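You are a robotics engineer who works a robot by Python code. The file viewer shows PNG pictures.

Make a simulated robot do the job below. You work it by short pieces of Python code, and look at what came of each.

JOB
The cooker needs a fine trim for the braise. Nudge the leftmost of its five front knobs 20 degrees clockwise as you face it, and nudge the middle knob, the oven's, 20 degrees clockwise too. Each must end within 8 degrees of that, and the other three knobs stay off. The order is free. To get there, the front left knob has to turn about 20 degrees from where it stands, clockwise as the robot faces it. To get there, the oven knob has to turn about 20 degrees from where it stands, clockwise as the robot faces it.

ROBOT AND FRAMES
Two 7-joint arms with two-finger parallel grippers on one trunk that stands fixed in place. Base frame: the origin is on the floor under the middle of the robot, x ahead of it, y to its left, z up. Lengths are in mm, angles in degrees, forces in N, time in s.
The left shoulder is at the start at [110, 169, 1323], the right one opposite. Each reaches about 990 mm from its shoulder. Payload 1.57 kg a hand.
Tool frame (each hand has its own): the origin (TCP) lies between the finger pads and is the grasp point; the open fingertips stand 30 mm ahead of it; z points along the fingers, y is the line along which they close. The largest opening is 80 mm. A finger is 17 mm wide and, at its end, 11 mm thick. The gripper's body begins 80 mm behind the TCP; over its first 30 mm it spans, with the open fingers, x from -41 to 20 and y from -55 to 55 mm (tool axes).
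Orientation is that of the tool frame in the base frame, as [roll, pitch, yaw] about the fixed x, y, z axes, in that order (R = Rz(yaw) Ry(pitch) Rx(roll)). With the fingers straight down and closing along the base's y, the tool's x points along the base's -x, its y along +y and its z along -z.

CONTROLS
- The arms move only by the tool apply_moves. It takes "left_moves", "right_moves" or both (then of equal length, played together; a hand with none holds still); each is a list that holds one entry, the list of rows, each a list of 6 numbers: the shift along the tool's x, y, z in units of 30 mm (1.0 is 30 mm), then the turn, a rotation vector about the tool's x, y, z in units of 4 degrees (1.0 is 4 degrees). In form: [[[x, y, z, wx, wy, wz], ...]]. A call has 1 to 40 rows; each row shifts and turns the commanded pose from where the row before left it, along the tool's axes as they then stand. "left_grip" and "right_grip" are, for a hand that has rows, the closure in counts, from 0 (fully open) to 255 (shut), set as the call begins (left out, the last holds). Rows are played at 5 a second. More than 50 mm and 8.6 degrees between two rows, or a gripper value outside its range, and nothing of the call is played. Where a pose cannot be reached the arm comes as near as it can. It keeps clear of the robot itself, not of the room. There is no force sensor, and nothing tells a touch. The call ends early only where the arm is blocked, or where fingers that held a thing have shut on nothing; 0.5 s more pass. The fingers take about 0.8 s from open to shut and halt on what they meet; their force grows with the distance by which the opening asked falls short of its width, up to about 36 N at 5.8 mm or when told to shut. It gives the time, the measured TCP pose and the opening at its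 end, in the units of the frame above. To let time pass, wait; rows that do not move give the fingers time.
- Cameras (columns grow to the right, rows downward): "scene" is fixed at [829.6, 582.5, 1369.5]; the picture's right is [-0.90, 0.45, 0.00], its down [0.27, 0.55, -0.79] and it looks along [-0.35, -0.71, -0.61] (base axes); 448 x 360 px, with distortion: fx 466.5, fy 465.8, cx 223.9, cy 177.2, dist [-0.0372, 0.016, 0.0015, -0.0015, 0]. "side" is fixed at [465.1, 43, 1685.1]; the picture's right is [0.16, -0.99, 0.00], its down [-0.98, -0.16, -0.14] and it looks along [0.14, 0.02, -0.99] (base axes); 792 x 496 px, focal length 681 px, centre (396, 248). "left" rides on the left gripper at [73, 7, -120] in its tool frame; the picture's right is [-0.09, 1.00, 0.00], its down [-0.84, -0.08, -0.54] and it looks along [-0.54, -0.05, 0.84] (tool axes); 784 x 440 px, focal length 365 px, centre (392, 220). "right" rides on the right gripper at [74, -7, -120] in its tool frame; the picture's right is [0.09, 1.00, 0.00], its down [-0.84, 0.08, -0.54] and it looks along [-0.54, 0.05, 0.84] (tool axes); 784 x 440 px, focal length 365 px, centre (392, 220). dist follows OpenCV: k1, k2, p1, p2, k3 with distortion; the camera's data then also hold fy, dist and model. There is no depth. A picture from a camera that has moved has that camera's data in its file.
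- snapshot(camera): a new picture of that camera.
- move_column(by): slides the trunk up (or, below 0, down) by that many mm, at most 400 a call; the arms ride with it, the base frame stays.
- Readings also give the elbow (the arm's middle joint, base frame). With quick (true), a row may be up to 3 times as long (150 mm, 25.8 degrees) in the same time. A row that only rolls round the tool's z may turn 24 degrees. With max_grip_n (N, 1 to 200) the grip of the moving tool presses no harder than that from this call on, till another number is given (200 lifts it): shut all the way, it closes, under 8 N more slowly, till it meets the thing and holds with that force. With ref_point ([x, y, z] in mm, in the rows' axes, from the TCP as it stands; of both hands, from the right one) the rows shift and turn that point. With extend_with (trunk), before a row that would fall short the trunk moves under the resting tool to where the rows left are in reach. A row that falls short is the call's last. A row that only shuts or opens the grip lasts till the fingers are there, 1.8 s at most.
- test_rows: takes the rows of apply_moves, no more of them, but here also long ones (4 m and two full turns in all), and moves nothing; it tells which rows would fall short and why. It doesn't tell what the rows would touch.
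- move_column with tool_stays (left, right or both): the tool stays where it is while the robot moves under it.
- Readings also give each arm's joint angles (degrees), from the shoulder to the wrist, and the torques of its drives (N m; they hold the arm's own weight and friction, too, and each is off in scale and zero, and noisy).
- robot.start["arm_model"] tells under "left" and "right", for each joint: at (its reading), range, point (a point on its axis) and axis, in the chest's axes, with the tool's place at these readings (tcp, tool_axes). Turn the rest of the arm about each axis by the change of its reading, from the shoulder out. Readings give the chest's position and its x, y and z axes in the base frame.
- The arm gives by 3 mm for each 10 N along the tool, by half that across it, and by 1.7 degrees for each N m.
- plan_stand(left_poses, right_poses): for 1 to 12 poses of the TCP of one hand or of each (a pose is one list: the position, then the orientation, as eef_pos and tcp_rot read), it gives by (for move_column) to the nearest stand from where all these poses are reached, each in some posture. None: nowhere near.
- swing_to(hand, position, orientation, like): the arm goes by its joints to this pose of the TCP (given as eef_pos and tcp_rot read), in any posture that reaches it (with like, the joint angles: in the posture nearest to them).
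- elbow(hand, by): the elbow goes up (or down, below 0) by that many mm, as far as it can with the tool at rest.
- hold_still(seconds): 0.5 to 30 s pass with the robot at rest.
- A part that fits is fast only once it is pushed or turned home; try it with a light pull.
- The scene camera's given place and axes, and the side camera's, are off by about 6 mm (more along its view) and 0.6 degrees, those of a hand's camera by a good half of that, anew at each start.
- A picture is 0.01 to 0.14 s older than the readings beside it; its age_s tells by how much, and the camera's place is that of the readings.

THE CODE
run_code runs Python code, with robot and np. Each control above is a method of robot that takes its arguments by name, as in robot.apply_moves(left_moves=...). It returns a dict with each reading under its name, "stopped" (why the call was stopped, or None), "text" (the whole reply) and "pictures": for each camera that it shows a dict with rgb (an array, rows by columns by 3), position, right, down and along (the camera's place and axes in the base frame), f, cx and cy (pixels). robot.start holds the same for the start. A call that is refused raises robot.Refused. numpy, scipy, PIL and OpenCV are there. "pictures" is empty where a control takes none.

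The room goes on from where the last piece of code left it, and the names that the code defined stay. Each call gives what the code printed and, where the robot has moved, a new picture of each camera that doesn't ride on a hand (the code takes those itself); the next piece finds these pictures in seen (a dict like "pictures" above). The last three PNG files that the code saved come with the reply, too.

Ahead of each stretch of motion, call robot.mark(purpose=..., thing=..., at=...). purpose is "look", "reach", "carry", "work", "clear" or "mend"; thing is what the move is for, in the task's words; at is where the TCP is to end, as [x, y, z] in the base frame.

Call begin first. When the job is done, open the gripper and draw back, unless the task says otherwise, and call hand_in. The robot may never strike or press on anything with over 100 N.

Request:
begin()

```text
The code runs in /workdir/runs/start0.
clock: 0.0
left_eef_pos: [650.5, 290.8, 1060.8]
left_tcp_rot: [-180.0, 0.1, -180.0]
left_grip_width: 79.8
left_joint angles: [56.7, 36.4, -27.4, 4.7, 17.8, -39.6, 5.6]
left_joint torques: [-0.87, 9.9, 2.19, 1.69, 0.05, -0.16, 0.05]
left_elbow: [457.4, 307.9, 1280.3]
right_eef_pos: [669.1, -245.7, 1006.5]
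right_tcp_rot: [-179.8, -0.1, 180.0]
right_grip_width: 80.0
right_joint angles: [-36.8, 36.3, 28.9, 1.6, -16.7, -35.4, -24.4]
right_joint torques: [-0.72, 10.37, -2.62, 3.32, -0.14, -0.07, 0.1]
right_elbow: [488.3, -165.5, 1255.3]
trunk travel left (down, up): [-637.0, 253.0]
chest position: [4.0, 0.4, 1236.9]
chest axes: [[1.0, -0.0002, -0.0034], [0.0002, 1.0, -0.0006], [0.0034, 0.0006, 1.0]]
at 0 s; pictures: scene, side
```

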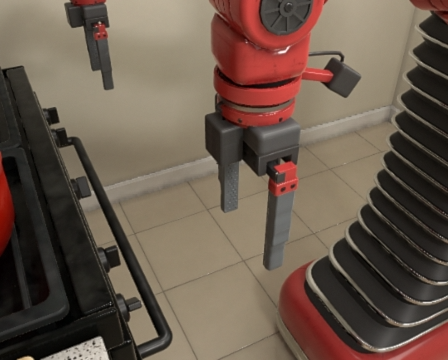

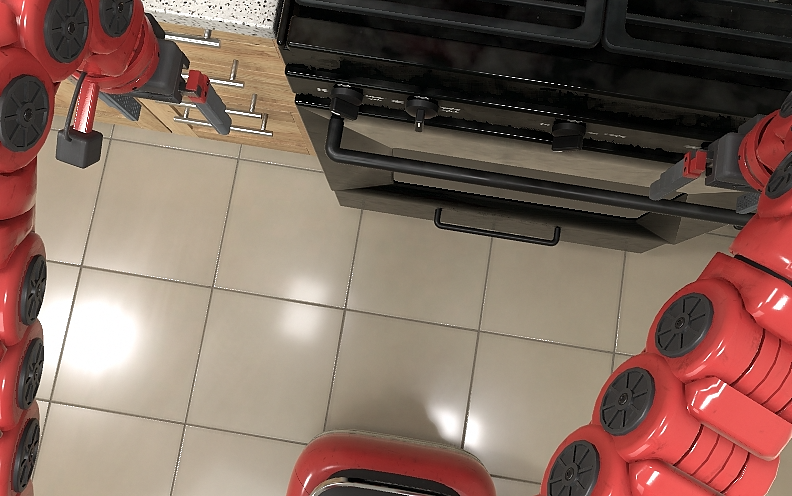

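```python
import cv2, json
from PIL import Image
print(robot.start.keys())
for k,v in robot.start.items():
    if k not in('pictures','text'): print(k,v)
P={}
for c in ['scene','side','left','right']:
    r=robot.snapshot(camera=c)
    p=r['pictures'][c]; P[c]=p
    print(c,{k:v for k,v in p.items() if k!='rgb'})
    Image.fromarray(p['rgb']).save(f'{c}0.png')
def zoom(p,box,s,name):
    im=Image.fromarray(p['rgb']).crop(box); im=im.resize((im.width*s,im.height*s),Image.BICUBIC); im.save(name)
zoom(P['side'],(270,40,630,200),4,'z1.png')
```

```text
dict_keys(['stopped', 'text', 'clock', 'left_eef_pos', 'left_tcp_rot', 'left_grip_width', 'left_joint angles', 'left_joint torques', 'left_elbow', 'right_eef_pos', 'right_tcp_rot', 'right_grip_width', 'right_joint angles', 'right_joint torques', 'right_elbow', 'trunk travel left (down, up)', 'chest position', 'chest axes', 'pictures', 'arm_model'])
stopped None
clock 0.0
left_eef_pos [650.5, 290.8, 1060.8]
left_tcp_rot [-180.0, 0.1, -180.0]
left_grip_width 79.8
left_joint angles [56.7, 36.4, -27.4, 4.7, 17.8, -39.6, 5.6]
left_joint torques [-0.87, 9.9, 2.19, 1.69, 0.05, -0.16, 0.05]
left_elbow [457.4, 307.9, 1280.3]
right_eef_pos [669.1, -245.7, 1006.5]
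right_tcp_rot [-179.8, -0.1, 180.0]
right_grip_width 80.0
right_joint angles [-36.8, 36.3, 28.9, 1.6, -16.7, -35.4, -24.4]
right_joint torques [-0.72, 10.37, -2.62, 3.32, -0.14, -0.07, 0.1]
right_elbow [488.3, -165.5, 1255.3]
trunk travel left (down, up) [-637.0, 253.0]
chest position [4.0, 0.4, 1236.9]
chest axes [[1.0, -0.0002, -0.0034], [0.0002, 1.0, -0.0006], [0.0034, 0.0006, 1.0]]
arm_model {'left': {'at': [56.67, 36.36, -27.41, 4.74, 17.79, -39.62, 5.59], 'range': [[-141.0, 141.0], [-24.0, 37.0], [-36.0, 36.0], [-17.0, 37.0], [-164.0, 164.0], [-39.0, 39.0], [-172.0, 172.0]], 'point': [[105.5, 168.6, 86.0], [155.0, 243.1, -62.2], [233.5, 314.4, -26.4], [451.6, 307.9, 44.0], [501.6, 303.1, 72.1], [642.2, 289.6, 44.3], [642.6, 289.6, -15.7]], 'axis': [[-0.0034, -0.0006, 1.0], [2.5065, -1.6485, 0.0075], [-0.3657, -0.5474, 1.8885], [0.2308, -3.8472, -1.0705], [-0.8687, 0.0837, -0.4881], [-0.2861, -2.9863, -0.0029], [-0.0062, -0.0004, 1.0]], 'slides': [False, False, False, False, False, False, False], 'tcp': [643.6, 289.7, -170.7], 'tool_axes': [[-1.0, -0.002, -0.0062], [-0.002, 1.0, 0.0004], [0.0062, 0.0004, -1.0]]}, 'right': {'at': [-36.76, 36.34, 28.95, 1.63, -16.67, -35.37, -24.42], 'range': [[-141.0, 141.0], [-24.0, 37.0], [-36.0, 36.0], [-17.0, 37.0], [-164.0, 164.0], [-39.0, 39.0], [-172.0, 172.0]], 'point': [[105.5, -170.1, 85.8], [177.4, -116.7, -62.4], [275.7, -78.0, -26.9], [482.2, -166.8, 22.9], [532.4, -189.7, 39.2], [660.2, -247.7, -10.9], [660.6, -247.7, -70.9]], 'axis': [[0.0034, 0.0006, -1.0], [1.7955, -2.4033, 0.0047], [0.5287, 0.3913, -1.8888], [-1.2898, -3.6197, -1.1109], [0.8729, -0.3977, 0.2825], [-1.2418, -2.7309, -0.0077], [0.0058, 0.0002, -1.0]], 'slides': [False, False, False, False, False, False, False], 'tcp': [661.5, -247.7, -225.9], 'tool_axes':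 [[-1.0, 0.0005, -0.0058], [0.0005, 1.0, 0.0002], [0.0058, 0.0002, -1.0]]}}
scene {'position': array([ 829.6,  582.5, 1369.5]), 'right': array([-0.8954,  0.4452,  0.    ]), 'down': array([ 0.272 ,  0.5471, -0.7917]), 'along': array([-0.3524, -0.7089, -0.6109]), 'f': 466.5, 'cx': 223.9, 'cy': 177.2, 'fy': 465.8, 'dist': array([-0.0372,  0.016 ,  0.0015, -0.0015,  0.    ]), 'model': 'radial', 'age_s': 0.105}
side {'position': array([ 465.1,   43. , 1685.1]), 'right': array([ 0.159 , -0.9873,  0.    ]), 'down': array([-0.9771, -0.1574, -0.143 ]), 'along': array([ 0.1412,  0.0227, -0.9897]), 'f': 681.4, 'cx': 396.0, 'cy': 248.0, 'age_s': 0.109}
left {'position': array([ 577.3,  297.4, 1180.9]), 'right': array([ 0.0906,  0.9959, -0.0012]), 'down': array([ 0.8377, -0.0755,  0.5408]), 'along': array([ 0.5386, -0.05  , -0.8411]), 'f': 364.8, 'cx': 392.0, 'cy': 220.0, 'age_s': 0.127}
right {'position': array([ 595.5, -254.3, 1129.2]), 'right': array([-0.092 ,  0.9957, -0.0025]), 'down': array([0.8368, 0.0786, 0.5418]), 'along': array([ 0.5397,  0.0478, -0.8405]), 'f': 364.8, 'cx': 392.0, 'cy': 220.0, 'age_s': 0.121}
at 0 s; pictures: left0.png, right0.png, z1.png
```

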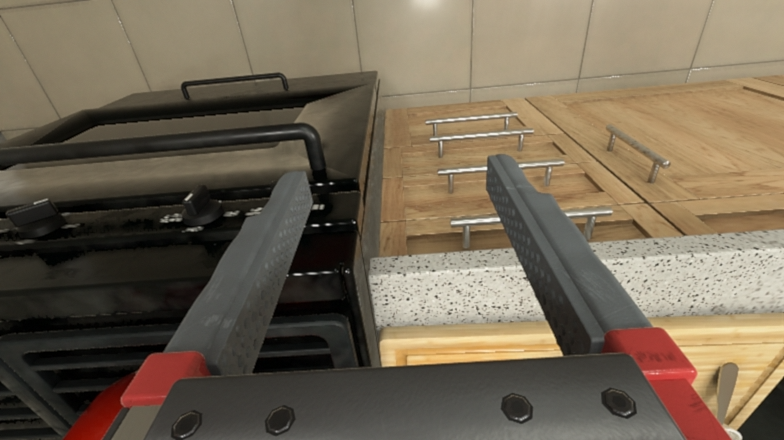

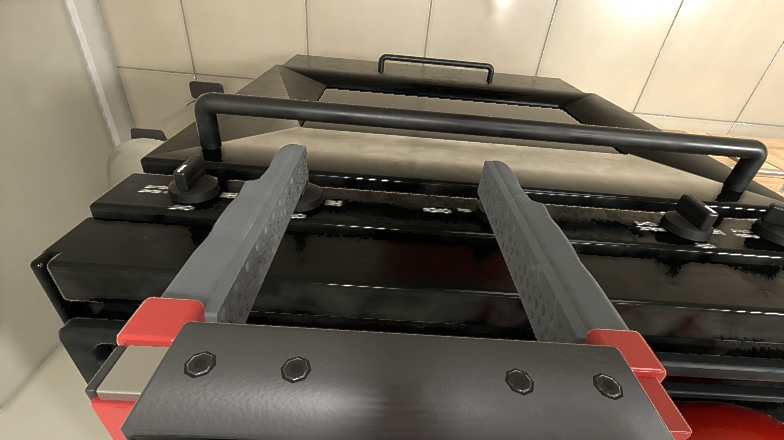

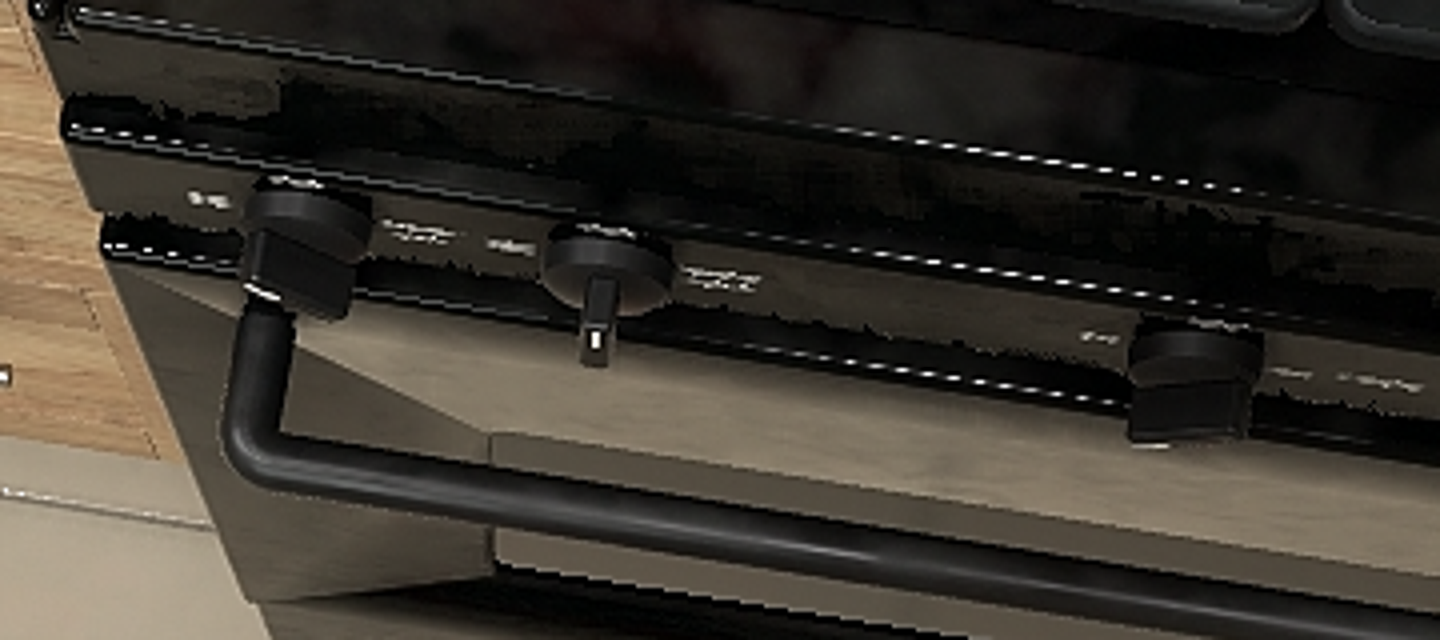

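```python
def zoom(p,box,s,name,g=0.6):
    a=(255*(p['rgb']/255.)**g).astype(np.uint8)
    im=Image.fromarray(a).crop(box); im=im.resize((im.width*s,im.height*s),Image.BICUBIC); im.save(name)
zoom(P['scene'],(20,90,190,360),5,'z1.png')
zoom(P['left'],(0,140,340,280),4,'z2.png')
zoom(P['right'],(600,130,784,270),7,'z3.png')
```

```text
at 0 s; pictures: z1.png, z2.png, z3.png
```

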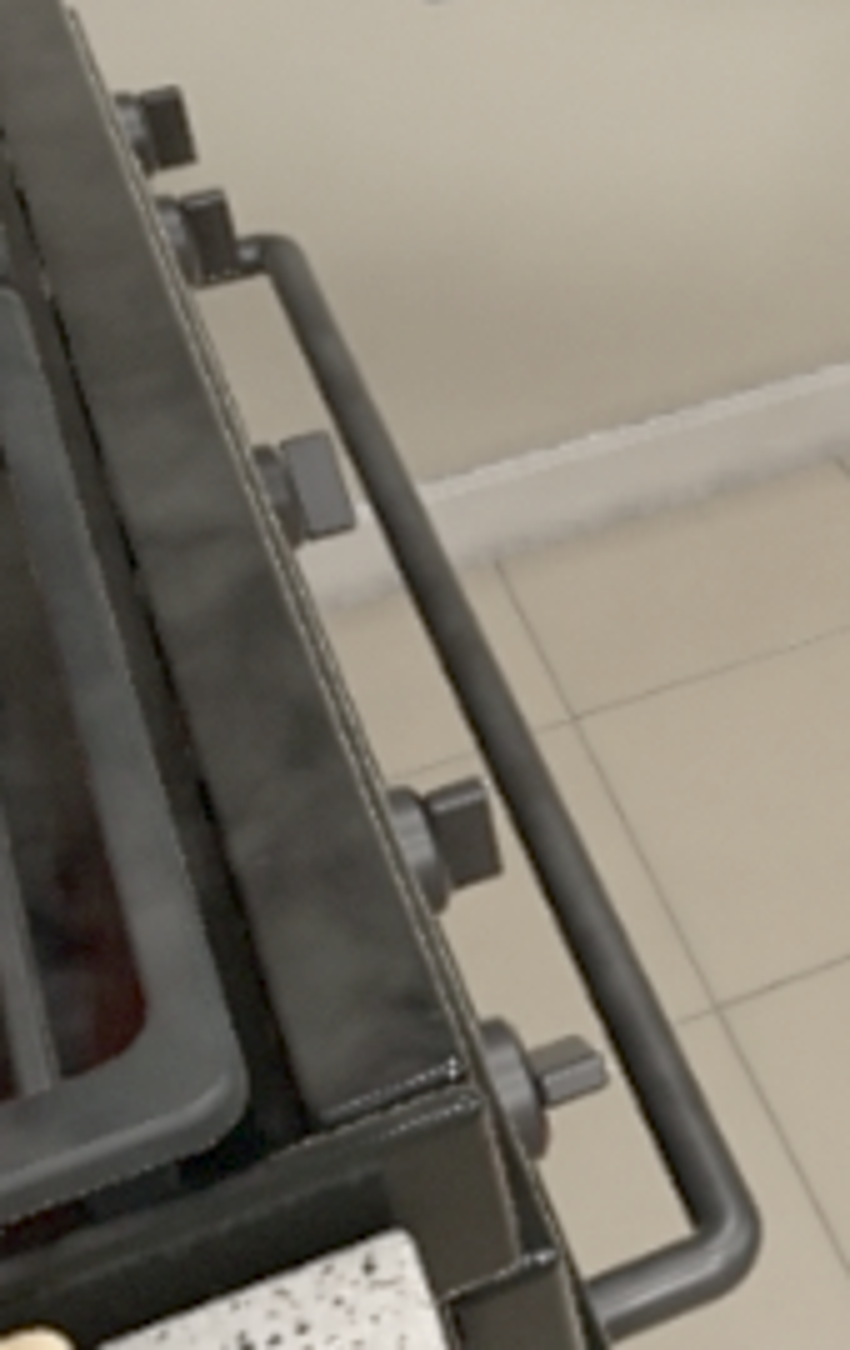

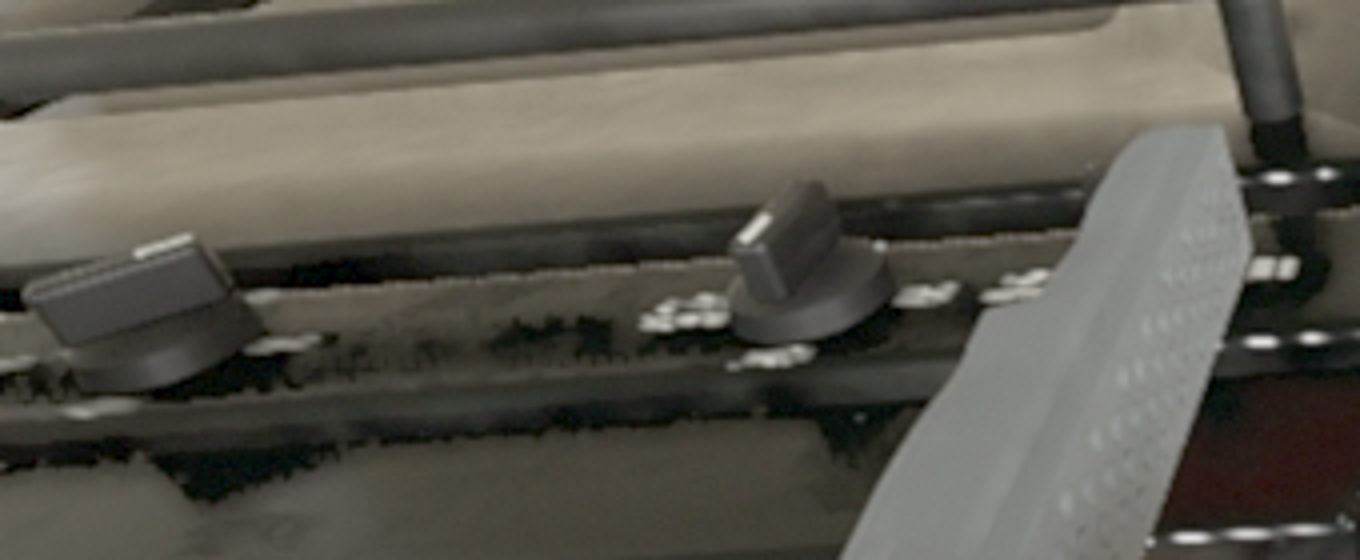

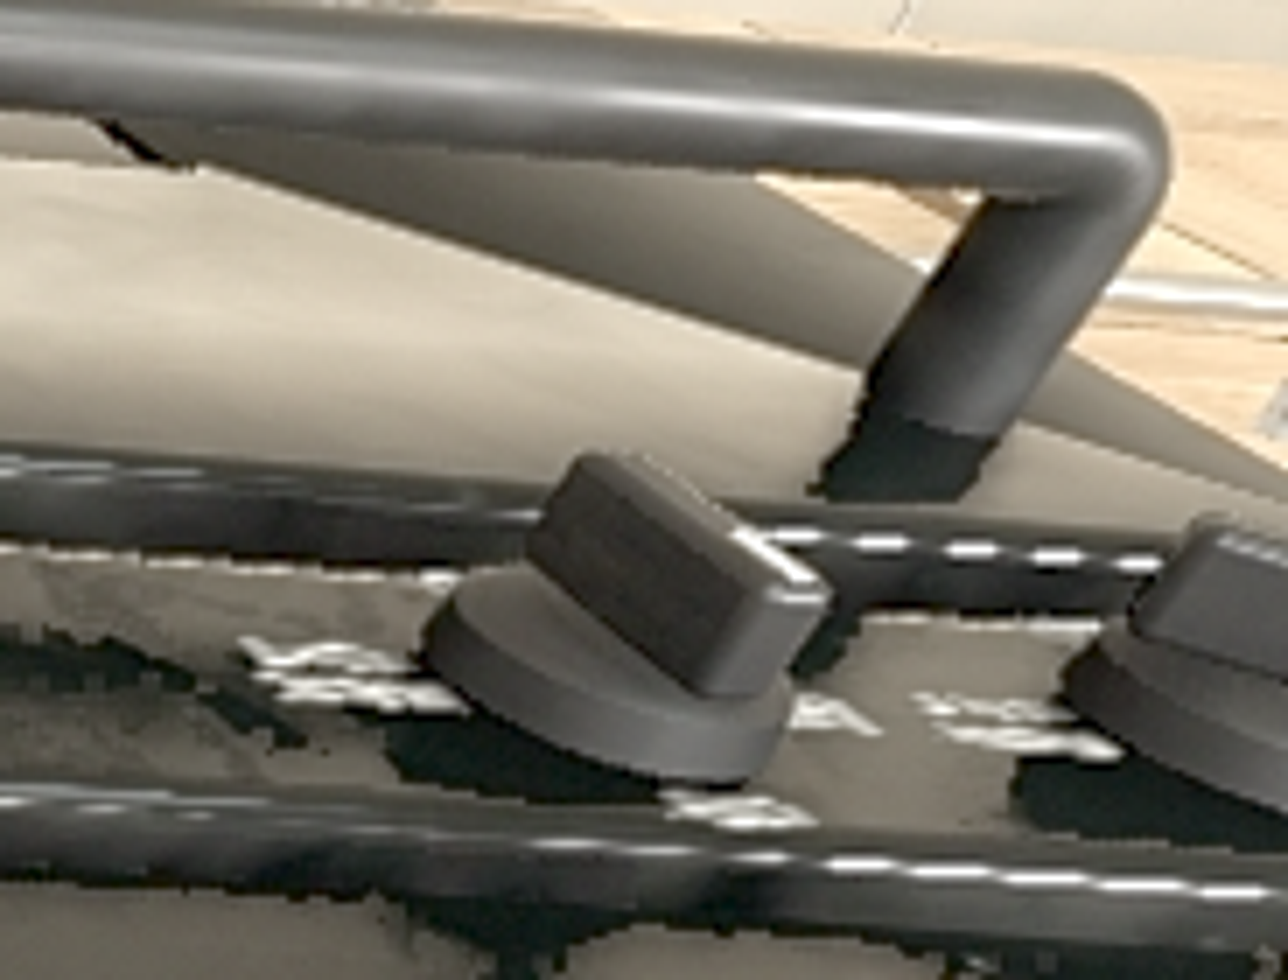

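```python
def ray(p,u,v):
    # u,v continuous coords with pixel corner origin
    if 'dist' in p:
        K=np.array([[p['f'],0,p['cx']],[0,p['fy'],p['cy']],[0,0,1]])
        x,y=cv2.undistortPoints(np.array([[[u,v]]],float),K,np.array(p['dist']))[0,0]
    else: x,y=(u-p['cx'])/p['f'],(v-p['cy'])/p['f']
    d=np.array(p['along'])+x*np.array(p['right'])+y*np.array(p['down'])
    return np.array(p['position'],float),d/np.linalg.norm(d)
def proj(p,X):
    X=np.atleast_2d(X)-p['position']
    x=X@p['right']/(X@p['along']); y=X@p['down']/(X@p['along'])
    if 'dist' in p:
        k1,k2,p1,p2,k3=p['dist']; r2=x*x+y*y; s=1+k1*r2+k2*r2*r2
        x,y=x*s+2*p1*x*y+p2*(r2+2*x*x), y*s+p1*(r2+2*y*y)+2*p2*x*y
    return np.c_[p['cx']+p['f']*x,p['cy']+p.get('fy',p['f'])*y]
def tri(obs):
    A=np.zeros((3,3));b=np.zeros(3)
    for p,u,v in obs:
        o,d=ray(p,u,v);M=np.eye(3)-np.outer(d,d);A+=M;b+=M@o
    X=np.linalg.solve(A,b)
    return X.round(1),[ (proj(p,X)[0]-[u,v]).round(1) for p,u,v in obs]
S,D,L,R=P['scene'],P['side'],P['left'],P['right']
print('k2 mark',tri([(D,419,125),(L,188,197),(R,711.1,210)]))
print('k3 mark',tri([(D,557.5,151.2),(L,40.75,201.5)]))
print('k2 top outer',tri([(D,419.3,122),(L,185.5,201.5),(R,713.5,215.5),(S,20+480/5,90+785/5)]))
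print('k2 bot outer',tri([(D,419,131),(L,201.5,186),(R,686.5,195),(S,20+502/5,90+872/5)]))
print('handle corner',tri([(D,332.5,155),(L,308,132),(R,759.3,150),(S,166,340)]))
print('handle corner R',tri([(R,207,103),(S,20+278/5,90+255/5)]))
print('k1 centre outer',tri([(D,270+295/4,40+302/4),(S,20+600/5,90+1062/5)]))
print('k3 centre outer',tri([(D,270+1190/4,40+438/4),(S,20+343/5,90+478/5),(L,110/4,140+262/4)]))
zoom(D,(310,70,470,150),9,'z1.png')
zoom(D,(520,100,640,170),9,'z2.png')
zoom(R,(130,130,350,230),6,'z3.png')
```

```text
k2 mark (array([747.8,  59.6, 835.8]), [array([-0.9,  1.2]), array([-0.6, -0.9]), array([-1.6,  2.8])])
k3 mark (array([ 750. , -126.6,  815. ]), [array([0. , 0.2]), array([0.1, 0.2])])
k2 top outer (array([751.1,  58.4, 842.2]), [array([0.3, 0.3]), array([-0.8,  0.3]), array([-2.2,  3.8]), array([2.5, 0.7])])
k2 bot outer (array([751.1,  58.6, 803.9]), [array([-0.6,  0.7]), array([-0.8, -0.8]), array([-2.5,  4. ]), array([1.5, 0.2])])
handle corner (array([720.6, 176.3, 734.9]), [array([ 0.2, -0.7]), array([-1.2, -1.2]), array([-3.5,  4.7]), array([3.6, 0.2])])
handle corner R (array([ 723.9, -444.5,  735.3]), [array([-1.7,  4.2]), array([1.9, 0.6])])
k1 centre outer (array([751.1, 158.2, 824.2]), [array([ 0.3, -0.4]), array([0.4, 0.1])])
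k3 centre outer (array([ 752. , -138.4,  822.8]), [array([0.6, 0.1]), array([1.1, 0.9]), array([-0.9,  1.9])])
at 0 s; pictures: z1.png, z2.png, z3.png
```

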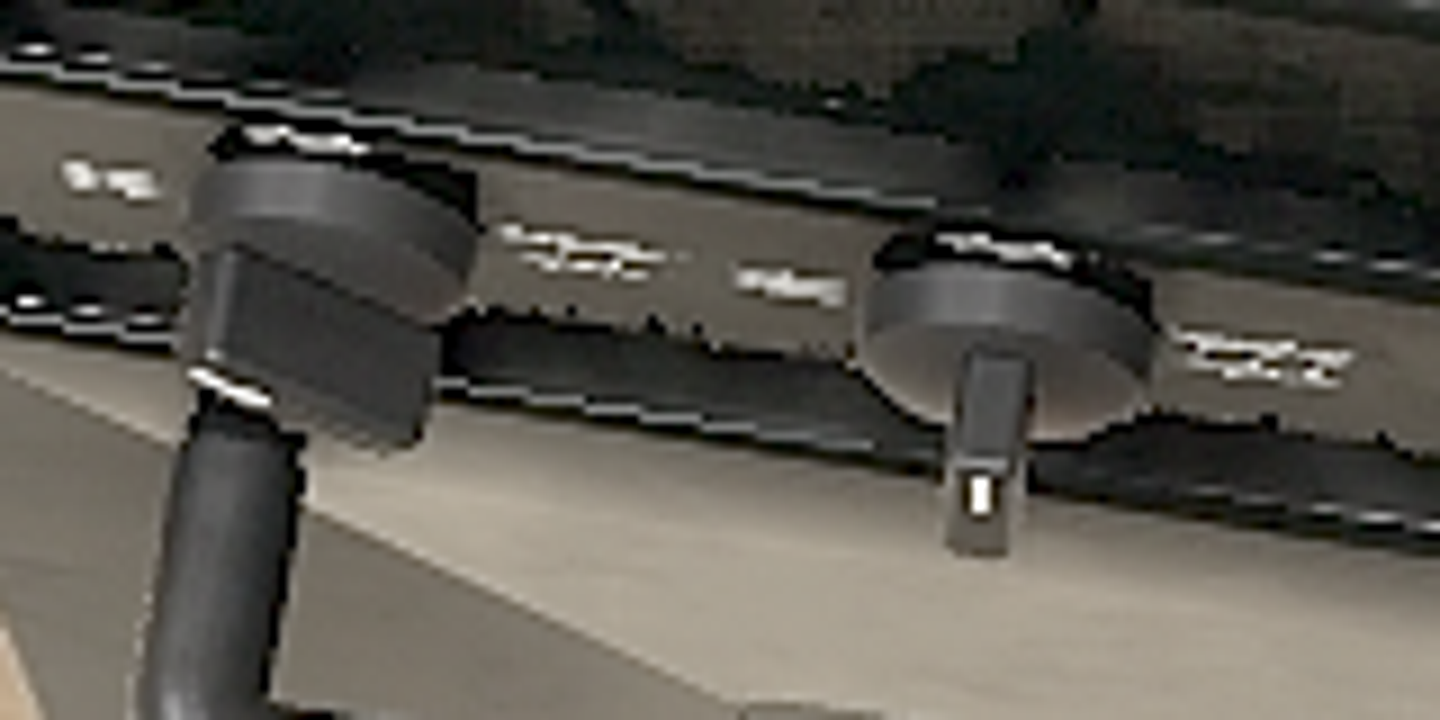

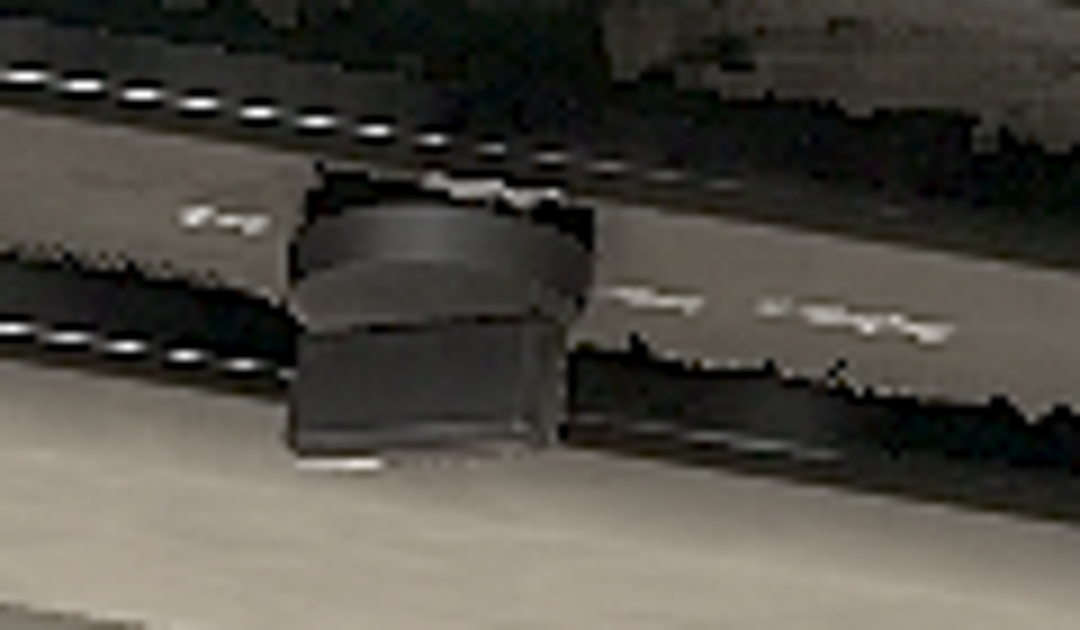

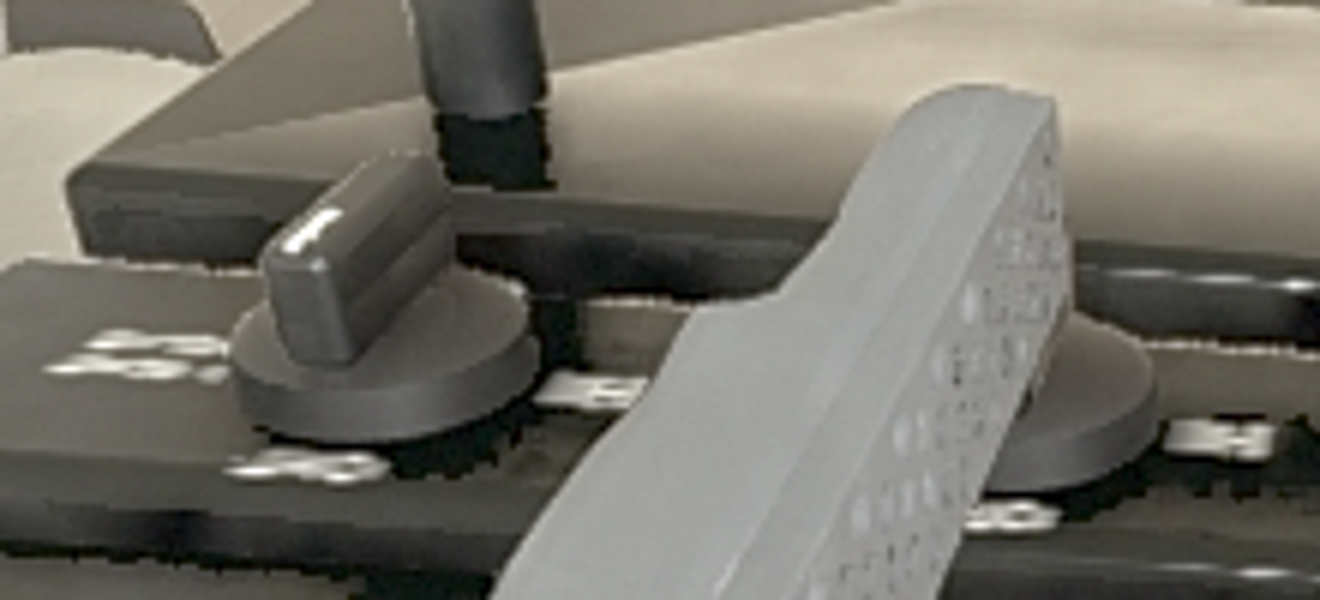

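```python
def onx(p,u,v,x):
    o,d=ray(p,u,v); return o+d*(x-o[0])/d[0]
def ang(a,b):
    d=a-b; return np.degrees(np.arctan2(-d[1],d[2])), np.linalg.norm(d)  # clockwise from up
a=onx(D,310+235/9,70+245/9,768); b=onx(D,310+440/9,70+335/9,768); print('k1',a,b,ang(a,b))
a=onx(D,520+305/9,100+335/9,768); b=onx(D,520+530/9,100+312/9,768); print('k3',a,b,ang(a,b))
a=onx(L,225/4,140+297/4,768); b=onx(L,68/4,140+345/4,768); print('k3 L',a,b,ang(a,b))
a=onx(R,600+700/7,130+692/7,768); b=onx(R,600+527/7,130+558/7,768); print('k2 R',a,b,ang(a,b))
a=onx(R,600+1288/7,130+680/7,768); b=onx(R,600+1135/7,130+632/7,768); print('k1 R',a,b,ang(a,b))
def knob_lines(c,th,Lb=40,T=11,H=19,Rd=22,Hd=9):
    c=np.array(c,float);t=np.radians(th)
    u=np.array([0,-np.sin(t),np.cos(t)]);w=np.array([0,np.cos(t),np.sin(t)]);x=np.array([1.,0,0])
    out=[]
    q=[c+u*Lb/2*i+w*T/2*j for i,j in[(1,1),(1,-1),(-1,-1),(-1,1),(1,1)]]
    out+= [np.array(q),np.array(q)+H*x]+[np.array([k,k+H*x]) for k in q[:4]]
    s=np.linspace(0,2*np.pi,40)
    for h in(H,H+Hd): out.append(c+h*x+Rd*(np.outer(np.cos(s),u)+np.outer(np.sin(s),w)))
    return out
def overlay(p,box,s,name,lines,g=0.6):
    a=(255*(p['rgb']/255.)**g).astype(np.uint8)
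    im=np.array(Image.fromarray(a).crop(box).resize(((box[2]-box[0])*s,(box[3]-box[1])*s),Image.BICUBIC))
    for l in lines:
        uv=(proj(p,l)-box[:2])*s
        cv2.polylines(im,[uv.round().astype(np.int32)],False,(0,255,0),1,cv2.LINE_AA)
    Image.fromarray(im).save(name)
ls=knob_lines([750,158,823],-55)+knob_lines([750,58.5,823],0)+knob_lines([751,-138,823],-122)
overlay(D,(310,70,610,170),5,'z1.png',ls)
overlay(S,(50,160,170,340),7,'z2.png',ls)
overlay(L,(0,160,260,260),5,'z3.png',ls)
```

```text
k1 [768.         170.27191066 840.11922257] [768.         141.7206311  815.41526827] (np.float64(-49.13204844749388), np.float64(37.75527674848314))
k3 [ 768.         -119.26980045  816.16481667] [ 768.         -145.97931528  840.46022816] (np.float64(-132.29016794333134), np.float64(36.106304182760454))
k3 L [ 768.         -119.11128002  814.81689038] [ 768.         -148.4495527   836.42599694] (np.float64(-126.37350549104677), np.float64(36.43744955336394))
k2 R [768.          64.12553239 832.56130448] [768.          63.33852577 796.46220328] (np.float64(-1.2489234899044954), np.float64(36.10767905321476))
k1 R [768.         167.97729865 815.08843656] [768.         154.03711283 804.03662278] (np.float64(-51.59253217042442), np.float64(17.789642166734147))
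at 0 s; pictures: z1.png, z2.png, z3.png
```

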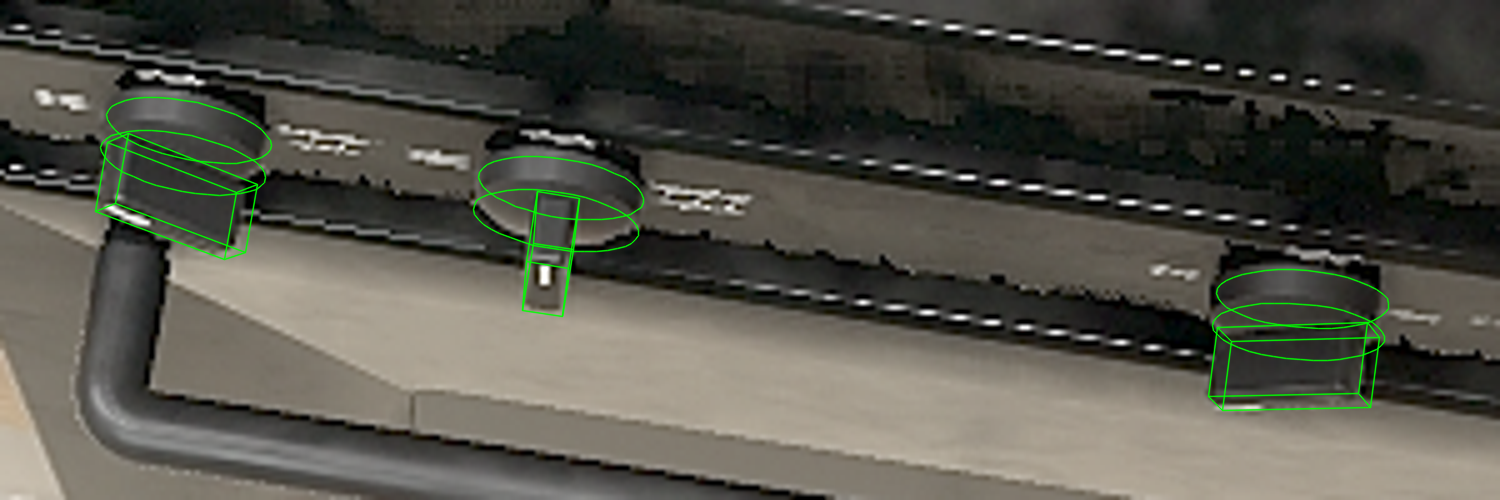

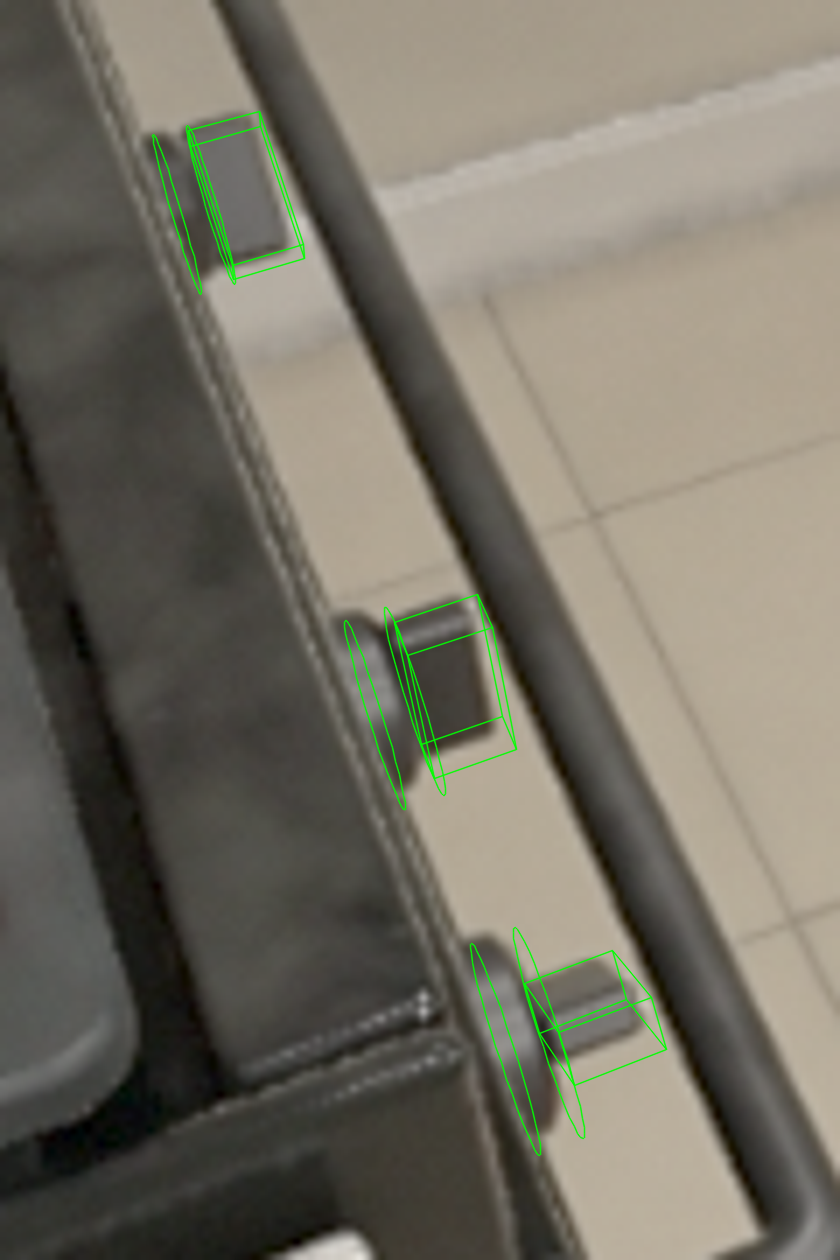

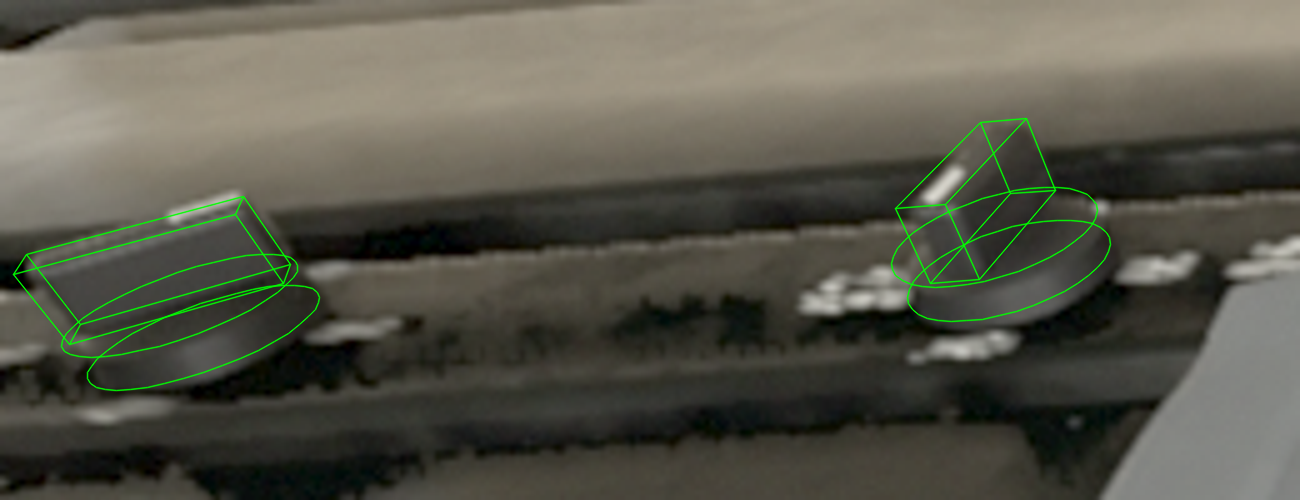

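```python
from scipy.spatial.transform import Rotation as Rot, Slerp
def Rk(th):
    # fingers along +x, tool x along the bar's lower end; th = bar angle clockwise from upright
    t=np.radians(th); u=np.array([0,-np.sin(t),np.cos(t)]); z=np.array([1.,0,0]); x=-u
    return Rot.from_matrix(np.c_[x,np.cross(z,x),z])
def rpy(Rr): return Rr.as_euler('xyz',degrees=True).round(2).tolist()
def pose(r,h): return np.array(r[h+'_eef_pos'],float),Rot.from_euler('xyz',r[h+'_tcp_rot'],degrees=True)
def rows_from(poses):
    out=[]
    for (p0,R0),(p1,R1) in zip(poses[:-1],poses[1:]):
        out.append(np.r_[R0.inv().apply(p1-p0)/30,np.degrees((R0.inv()*R1).as_rotvec())/4].tolist())
    return out
lp=[[690,158,823]+rpy(Rk(-50)),[736,158,823]+rpy(Rk(-50)),[736,158,823]+rpy(Rk(-30))]
rp=[[690,-138,823]+rpy(Rk(52)),[736,-138,823]+rpy(Rk(52)),[736,-138,823]+rpy(Rk(72))]
print(lp,rp)
print(robot.plan_stand(left_poses=lp)['text'])
print(robot.plan_stand(right_poses=rp)['text'])
print(robot.plan_stand(left_poses=rp)['text'])
print(robot.plan_stand(left_poses=lp,right_poses=rp)['text'])
def bez(p0,R0,ctrl,p1,R1,n):
    s=np.linspace(0,1,n+1); e=0.5*s+0.5*(3*s*s-2*s**3)
    sl=Slerp([0,1],Rot.concatenate([R0,R1])); pts=[np.array(q,float) for q in [p0]+ctrl+[p1]]
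    out=[]
    for t in e:
        q=pts
        while len(q)>1: q=[(1-t)*a+t*b for a,b in zip(q[:-1],q[1:])]
        out.append((q[0],sl(min(t,1))))
    return out
pl,Rl=pose(robot.start,'left'); pr,Rr=pose(robot.start,'right')
pathL=bez(pl,Rl,[[640,200,860]],[690,158,823],Rk(-50),18)
pathR=bez(pr,Rr,[[650,-170,850]],[690,-138,823],Rk(52),18)
print(robot.test_rows(left_moves=[rows_from(pathL+[(np.array([736.,158,823]),Rk(-50)),(np.array([736.,158,823]),Rk(-30))])])['text'])
print(robot.test_rows(right_moves=[rows_from(pathR+[(np.array([736.,-138,823]),Rk(52)),(np.array([736.,-138,823]),Rk(72))])])['text'])
```

```text
[[690, 158, 823, -90.0, 40.0, -90.0], [736, 158, 823, -90.0, 40.0, -90.0], [736, 158, 823, -90.0, 60.0, -90.0]] [[690, -138, 823, 90.0, 38.0, 90.0], [736, -138, 823, 90.0, 38.0, 90.0], [736, -138, 823, 90.0, 18.0, 90.0]]
by: -100.0
by: -100.0
by: -200.0
by: -100.0
left hand would fall short: row 3, 4, 5, 6, 7, 8, 9, 10, 11, 12, 13, 14, 15, 16, 17, 18, 19, 20 (row 3: joint 3, 6 at its end (1 is at the shoulder); short by 12.0 mm and 3.0 degrees; another posture of the arm reaches the last pose; with extend_with the robot looks for a place from which the rows are in reach)
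right hand would fall short: row 3, 4, 5, 6, 7, 8, 9, 10, 11, 12, 13, 14, 15, 16, 17, 18, 19, 20 (row 3: joint 3, 6 at its end (1 is at the shoulder); short by 13.0 mm and 4.0 degrees; another posture of the arm reaches the last pose; with extend_with the robot looks for a place from which the rows are in reach)
at 0 s; pictures: scene, side
```

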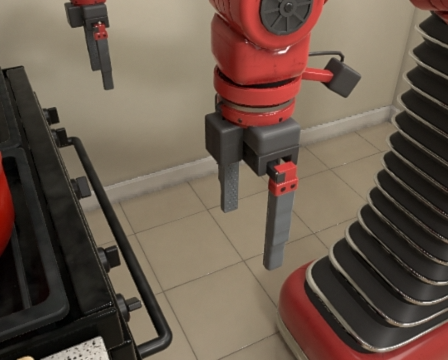

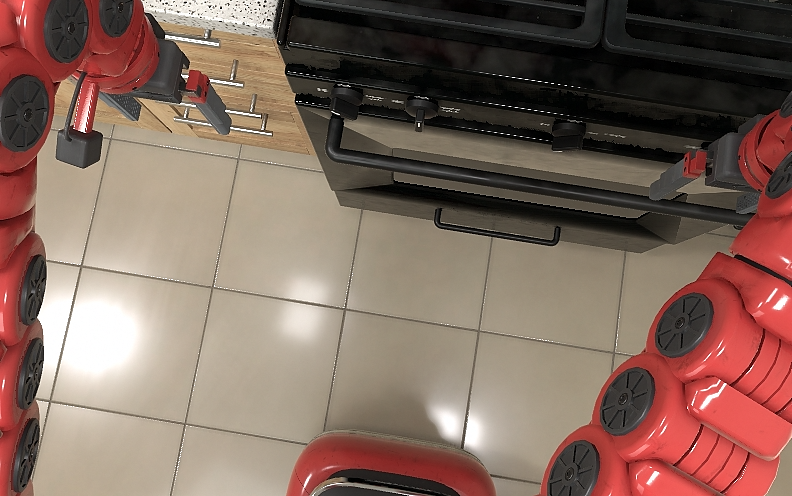

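```python
from scipy.optimize import least_squares
AM=robot.start['arm_model']; CP=np.array(robot.start['chest position']); CA=np.array(robot.start['chest axes']).T
def fk(h,q,dz=0,allp=False):
    m=AM[h]; Rm=np.eye(3); t=np.zeros(3); pts=[]
    for i in range(7):
        a=np.array(m['axis'][i]); p=np.array(m['point'][i])
        pts.append(Rm@p+t)
        Ri=Rot.from_rotvec(a*np.radians(q[i]-m['at'][i])).as_matrix()
        t=Rm@(p-Ri@p)+t; Rm=Rm@Ri
    c=CP+[0,0,dz]
    pos=CA@(Rm@np.array(m['tcp'])+t)+c; Rt=CA@Rm@np.array(m['tool_axes']).T
    if allp: return (np.array(pts)@CA.T+c).round()
    return pos,Rot.from_matrix(Rt)
def ik(h,p,Rt,q0,dz=0,w=0.01):
    lo,hi=np.array(AM[h]['range']).T; sc=np.linalg.norm(AM[h]['axis'],axis=1)
    def f(q):
        a,b=fk(h,q,dz); return np.r_[a-p,200*(b*Rt.inv()).as_rotvec(),w*sc*(q-q0)]
    r=least_squares(f,np.clip(q0,lo+1e-3,hi-1e-3),bounds=(lo,hi))
    return r.x,np.linalg.norm(r.fun[:6])
np.set_printoptions(suppress=True,precision=1,linewidth=160)
for h in('left','right'): print(fk(h,AM[h]['at'],allp=True))
for dz in(-100,-150,-200,-250,-300):
    for h,y,th in(('left',158,-50),('right',-138,52),('left',-138,52)):
        for x in (680,736):
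            q,e=ik(h,np.array([x,y,823.]),Rk(th),np.array(AM[h]['at']),dz)
            print(dz,h,y,x,q,round(e,1),fk(h,q,dz,True)[3])
print('counter corner',tri([(D,273,37),(L,370,258)]))
print('drawer handle',tri([(D,220,43),(L,451,224)]))
```

```text
[[ 110.  169. 1322.]
 [ 159.  243. 1174.]
 [ 237.  315. 1210.]
 [ 456.  308. 1279.]
 [ 506.  303. 1307.]
 [ 646.  290. 1279.]
 [ 647.  290. 1219.]]
[[ 110. -170. 1322.]
 [ 181. -116. 1174.]
 [ 280.  -78. 1209.]
 [ 486. -166. 1258.]
 [ 536. -189. 1274.]
 [ 664. -247. 1224.]
 [ 664. -247. 1164.]]
-100 left 158 680 [ 67.3  13.8 -36.   -7.8  -3.2  16.    6.6] 0.0 [422. 286. 959.]
-100 left 158 736 [ 65.7  11.9 -35.5  -2.3  -8.4   9.7   7. ] 0.0 [420. 269. 942.]
-100 right -138 680 [-65.7  20.3  35.7 -11.1  -3.4  18.6  81.5] 0.0 [438. -41. 994.]
-100 right -138 736 [-60.9  20.4  33.1  -7.2  -3.1  14.2  80.5] 0.0 [449. -50. 986.]
-100 left -138 680 [   4.7   18.3  -31.4  -13.4 -135.5  -33.8   94.1] 0.0 [407. -36. 974.]
-100 left -138 736 [   1.2   17.   -26.2   -8.  -142.8  -28.4   85.7] 0.0 [414. -31. 940.]
-150 left 158 680 [ 54.8  23.6 -36.  -11.9  17.8  20.   22. ] 0.0 [462. 248. 992.]
-150 left 158 736 [ 59.6  20.3 -36.   -6.   14.   13.1  11.1] 0.0 [450. 270. 961.]
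-150 right -138 680 [-55.3  28.   36.  -14.8 -18.4  21.3  66.2] 0.0 [ 465.  -89. 1015.]
-150 right -138 736 [-60.   25.8  36.   -9.3 -16.1  14.9  75.8] 0.0 [456. -62. 995.]
-150 left -138 680 [   6.1   21.9  -36.   -14.6 -123.   -32.9   96.6] 0.0 [398. -45. 976.]
-150 left -138 736 [   7.2   19.4  -31.9   -9.6 -135.3  -28.9   83.4] 0.0 [419. -24. 938.]
-200 left 158 680 [ 46.7  30.9 -36.  -15.2  28.8  20.7  38.4] 0.0 [ 469.  197. 1010.]
-200 left 158 736 [ 52.7  28.6 -36.   -9.5  28.1  14.8  24.8] 0.0 [467. 236. 989.]
-200 right -138 680 [-49.2  33.3  36.  -17.  -25.   21.5  53.7] 7.2 [ 469. -131. 1014.]
-200 right -138 736 [-52.8  33.   36.  -12.6 -25.7  15.9  61.1] 0.0 [ 466. -108. 1011.]
-200 left -138 680 [  -1.4   27.6  -36.   -17.  -107.8  -30.2  107.1] 1.5 [374. -80. 980.]
-200 left -138 736 [   9.7   22.8  -36.   -10.3 -124.7  -28.2   82.6] 0.0 [413. -26. 934.]
-250 left 158 680 [ 42.1  36.3 -36.  -17.   33.3  19.3  50.7] 6.3 [ 458.  156. 1009.]
-250 left 158 736 [ 47.6  35.4 -36.  -12.1  35.2  14.1  39.2] 0.0 [ 460.  192. 1001.]
-250 right -138 680 [-47.2  36.6  36.  -17.  -26.9  20.2  47.2] 28.5 [ 463. -151.  994.]
-250 right -138 736 [-38.5  37.   28.9 -17.  -20.9  17.7  46.6] 0.8 [ 484. -156. 1016.]
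-250 left -138 680 [ -5.   31.2 -36.  -17.  -98.8 -27.6 105.8] 9.7 [353. -96. 964.]
-250 left -138 736 [   4.5   28.8  -36.   -12.9 -110.1  -26.3   92. ] 0.0 [398. -52. 941.]
-300 left 158 680 [ 40.5  37.  -34.7 -17.   32.5  20.6  51.9] 33.3 [459. 152. 968.]
-300 left 158 736 [ 26.3  37.  -21.9 -17.   19.8  17.4  51.9] 9.9 [491. 152. 998.]
-300 right -138 680 [-82.9   9.   36.    3.9 -64.3 -13.1 172. ] 128.1 [377. -23. 719.]
-300 right -138 736 [-34.1  37.   24.6 -17.  -16.5  19.1  46.3] 30.8 [ 493. -154.  976.]
-300 left -138 680 [-20.4  16.  -29.7  25.6 -76.5 -17.7 -50.1] 0.0 [ 290. -135.  745.]
-300 left -138 736 [   1.9   32.9  -36.   -13.7 -101.4  -23.8   93.5] 0.0 [379. -65. 929.]
counter corner (array([815.8, 253.6, 882.1]), [array([0.9, 1.6]), array([1.3, 1.6])])
drawer handle (array([834.3, 347.6, 798.8]), [array([-0.2, -0.2]), array([-0.2, -0.1])])
at 0 s; pictures: none, as the robot has not moved
```

```python
def jpath(h,q0,q1,dz,n):
    return [fk(h,q0+(q1-q0)*t,dz) for t in np.linspace(0,1,n+1)]
for dz in(-100,-130):
  for h,y,th in(('left',158,-50),('right',-138,52)):
    q0=np.array(AM[h]['at']); p0,R0=pose(robot.start,h)
    q1,e=ik(h,np.array([690,y,823.]),Rk(th),q0,dz)
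    jp=jpath(h,q0,q1,dz,16)
    print(dz,h,q1); print(np.array([np.r_[a,100*b.as_matrix()[:,2]] for a,b in jp[::2]]))
    up=np.array([0,0,-dz])
    tail=[(np.array([736.,y,823])+up,Rk(th)),(np.array([736.,y,823])+up,Rk(th+20)),(np.array([670.,y,823])+up,Rk(th+20))]
    path=[(p0,R0)]+[(a+up,b) for a,b in jp[1:]]+tail
    print(robot.test_rows(**{h+'_moves':[rows_from(path)]})['text'])
    path=bez(p0,R0,[],np.array([690,y,823])+up,Rk(th),18)+tail
    print('straight',robot.test_rows(**{h+'_moves':[rows_from(path)]})['text'])
```

```text
-100 left [ 67.5  13.4 -36.   -6.8  -4.   14.8   6.3]
[[ 647.1  289.9  963.8    0.3   -0.  -100. ]
 [ 685.1  282.3  899.5   17.4  -10.5  -97.9]
 [ 713.4  269.4  845.4   34.5  -18.2  -92.1]
 [ 732.2  251.7  803.9   51.   -23.1  -82.9]
 [ 741.7  230.4  777.    66.3  -25.2  -70.5]
 [ 742.3  207.2  766.1   79.6  -24.5  -55.3]
 [ 734.1  185.   771.4   90.3  -20.4  -37.7]
 [ 716.9  167.4  791.6   97.4  -12.5  -18.8]
 [ 690.   158.   823.   100.    -0.    -0. ]]
every row is in reach
straight left hand would fall short: row 4, 5, 6, 7, 8, 9, 10, 11, 12, 13, 14, 15, 16, 17, 18, 19, 20, 21 (row 4: joint 3, 6 at its end (1 is at the shoulder); short by 9.0 mm and 4.0 degrees; another posture of the arm reaches the last pose; with extend_with the robot looks for a place from which the rows are in reach)
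-100 right [-64.9  20.4  35.3 -10.4  -3.5  17.9  81.3]
[[ 664.7 -247.6  908.9    0.2   -0.  -100. ]
 [ 697.  -240.9  858.7   15.6  -12.6  -98. ]
 [ 722.  -231.9  819.    32.1  -21.8  -92.2]
 [ 739.  -220.7  790.8   48.9  -27.3  -82.9]
 [ 747.6 -207.8  774.7   64.8  -29.   -70.5]
 [ 747.4 -193.4  770.7   78.8  -27.   -55.3]
 [ 737.9 -177.3  778.4   90.   -21.5  -37.9]
 [ 719.  -159.   796.5   97.4  -12.4  -19.2]
 [ 690.  -138.   823.   100.    -0.    -0. ]]
every row is in reach
straight right hand would fall short: row 4, 5, 6, 7, 8, 9, 10, 11, 12, 13, 14, 15, 16, 17, 18, 19, 20, 21 (row 4: joint 3, 6 at its end (1 is at the shoulder); short by 9.0 mm and 7.0 degrees; another posture of the arm reaches the last pose; with extend_with the robot looks for a place from which the rows are in reach)
-130 left [ 59.7  19.8 -36.   -9.4  10.5  17.7  14.3]
[[ 647.1  289.9  933.8    0.3   -0.  -100. ]
 [ 688.8  269.4  879.1   18.9  -10.5  -97.6]
 [ 721.1  246.5  835.7   37.1  -18.7  -91. ]
 [ 743.2  223.4  804.5   54.1  -23.9  -80.6]
 [ 754.6  202.   785.7   69.3  -25.7  -67.3]
 [ 754.9  183.5  779.1   82.1  -24.1  -51.8]
 [ 744.1  169.3  784.2   91.8  -19.1  -34.9]
 [ 722.3  160.5  799.5   97.9  -11.   -17.3]
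 [ 690.   158.   823.   100.    -0.    -0. ]]
every row is in reach
straight left hand would fall short: row 4, 5, 6, 7, 8, 9, 10, 11, 12, 13, 14, 15, 16, 17, 18, 19, 20, 21 (row 4: joint 3, 6 at its end (1 is at the shoulder); short by 7.0 mm and 4.0 degrees; another posture of the arm reaches the last pose; with extend_with the robot looks for a place from which the rows are in reach)
-130 right [-59.9  24.9  36.  -12.5 -13.1  19.4  73.7]
[[ 664.7 -247.6  878.9    0.2   -0.  -100. ]
 [ 696.  -248.7  834.6   16.2  -12.6  -97.9]
 [ 721.2 -245.7  801.2   33.2  -21.8  -91.8]
 [ 739.3 -237.8  779.1   50.1  -27.2  -82.1]
 [ 749.2 -224.9  768.2   66.1  -28.4  -69.4]
 [ 749.8 -207.6  768.1   79.9  -25.8  -54.2]
 [ 740.4 -186.7  777.9   90.7  -19.8  -37.2]
 [ 720.5 -163.2  796.8   97.6  -10.9  -18.8]
 [ 690.  -138.   823.   100.    -0.    -0. ]]
every row is in reach
straight right hand would fall short: row 4, 5, 6, 7, 8, 9, 10, 11, 12, 13, 14, 15, 16, 17, 18, 19, 20, 21 (row 4: joint 3, 6 at its end (1 is at the shoulder); short by 9.0 mm and 7.0 degrees; another posture of the arm reaches the last pose; with extend_with the robot looks for a place from which the rows are in reach)
at 0 s; pictures: scene, side
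```

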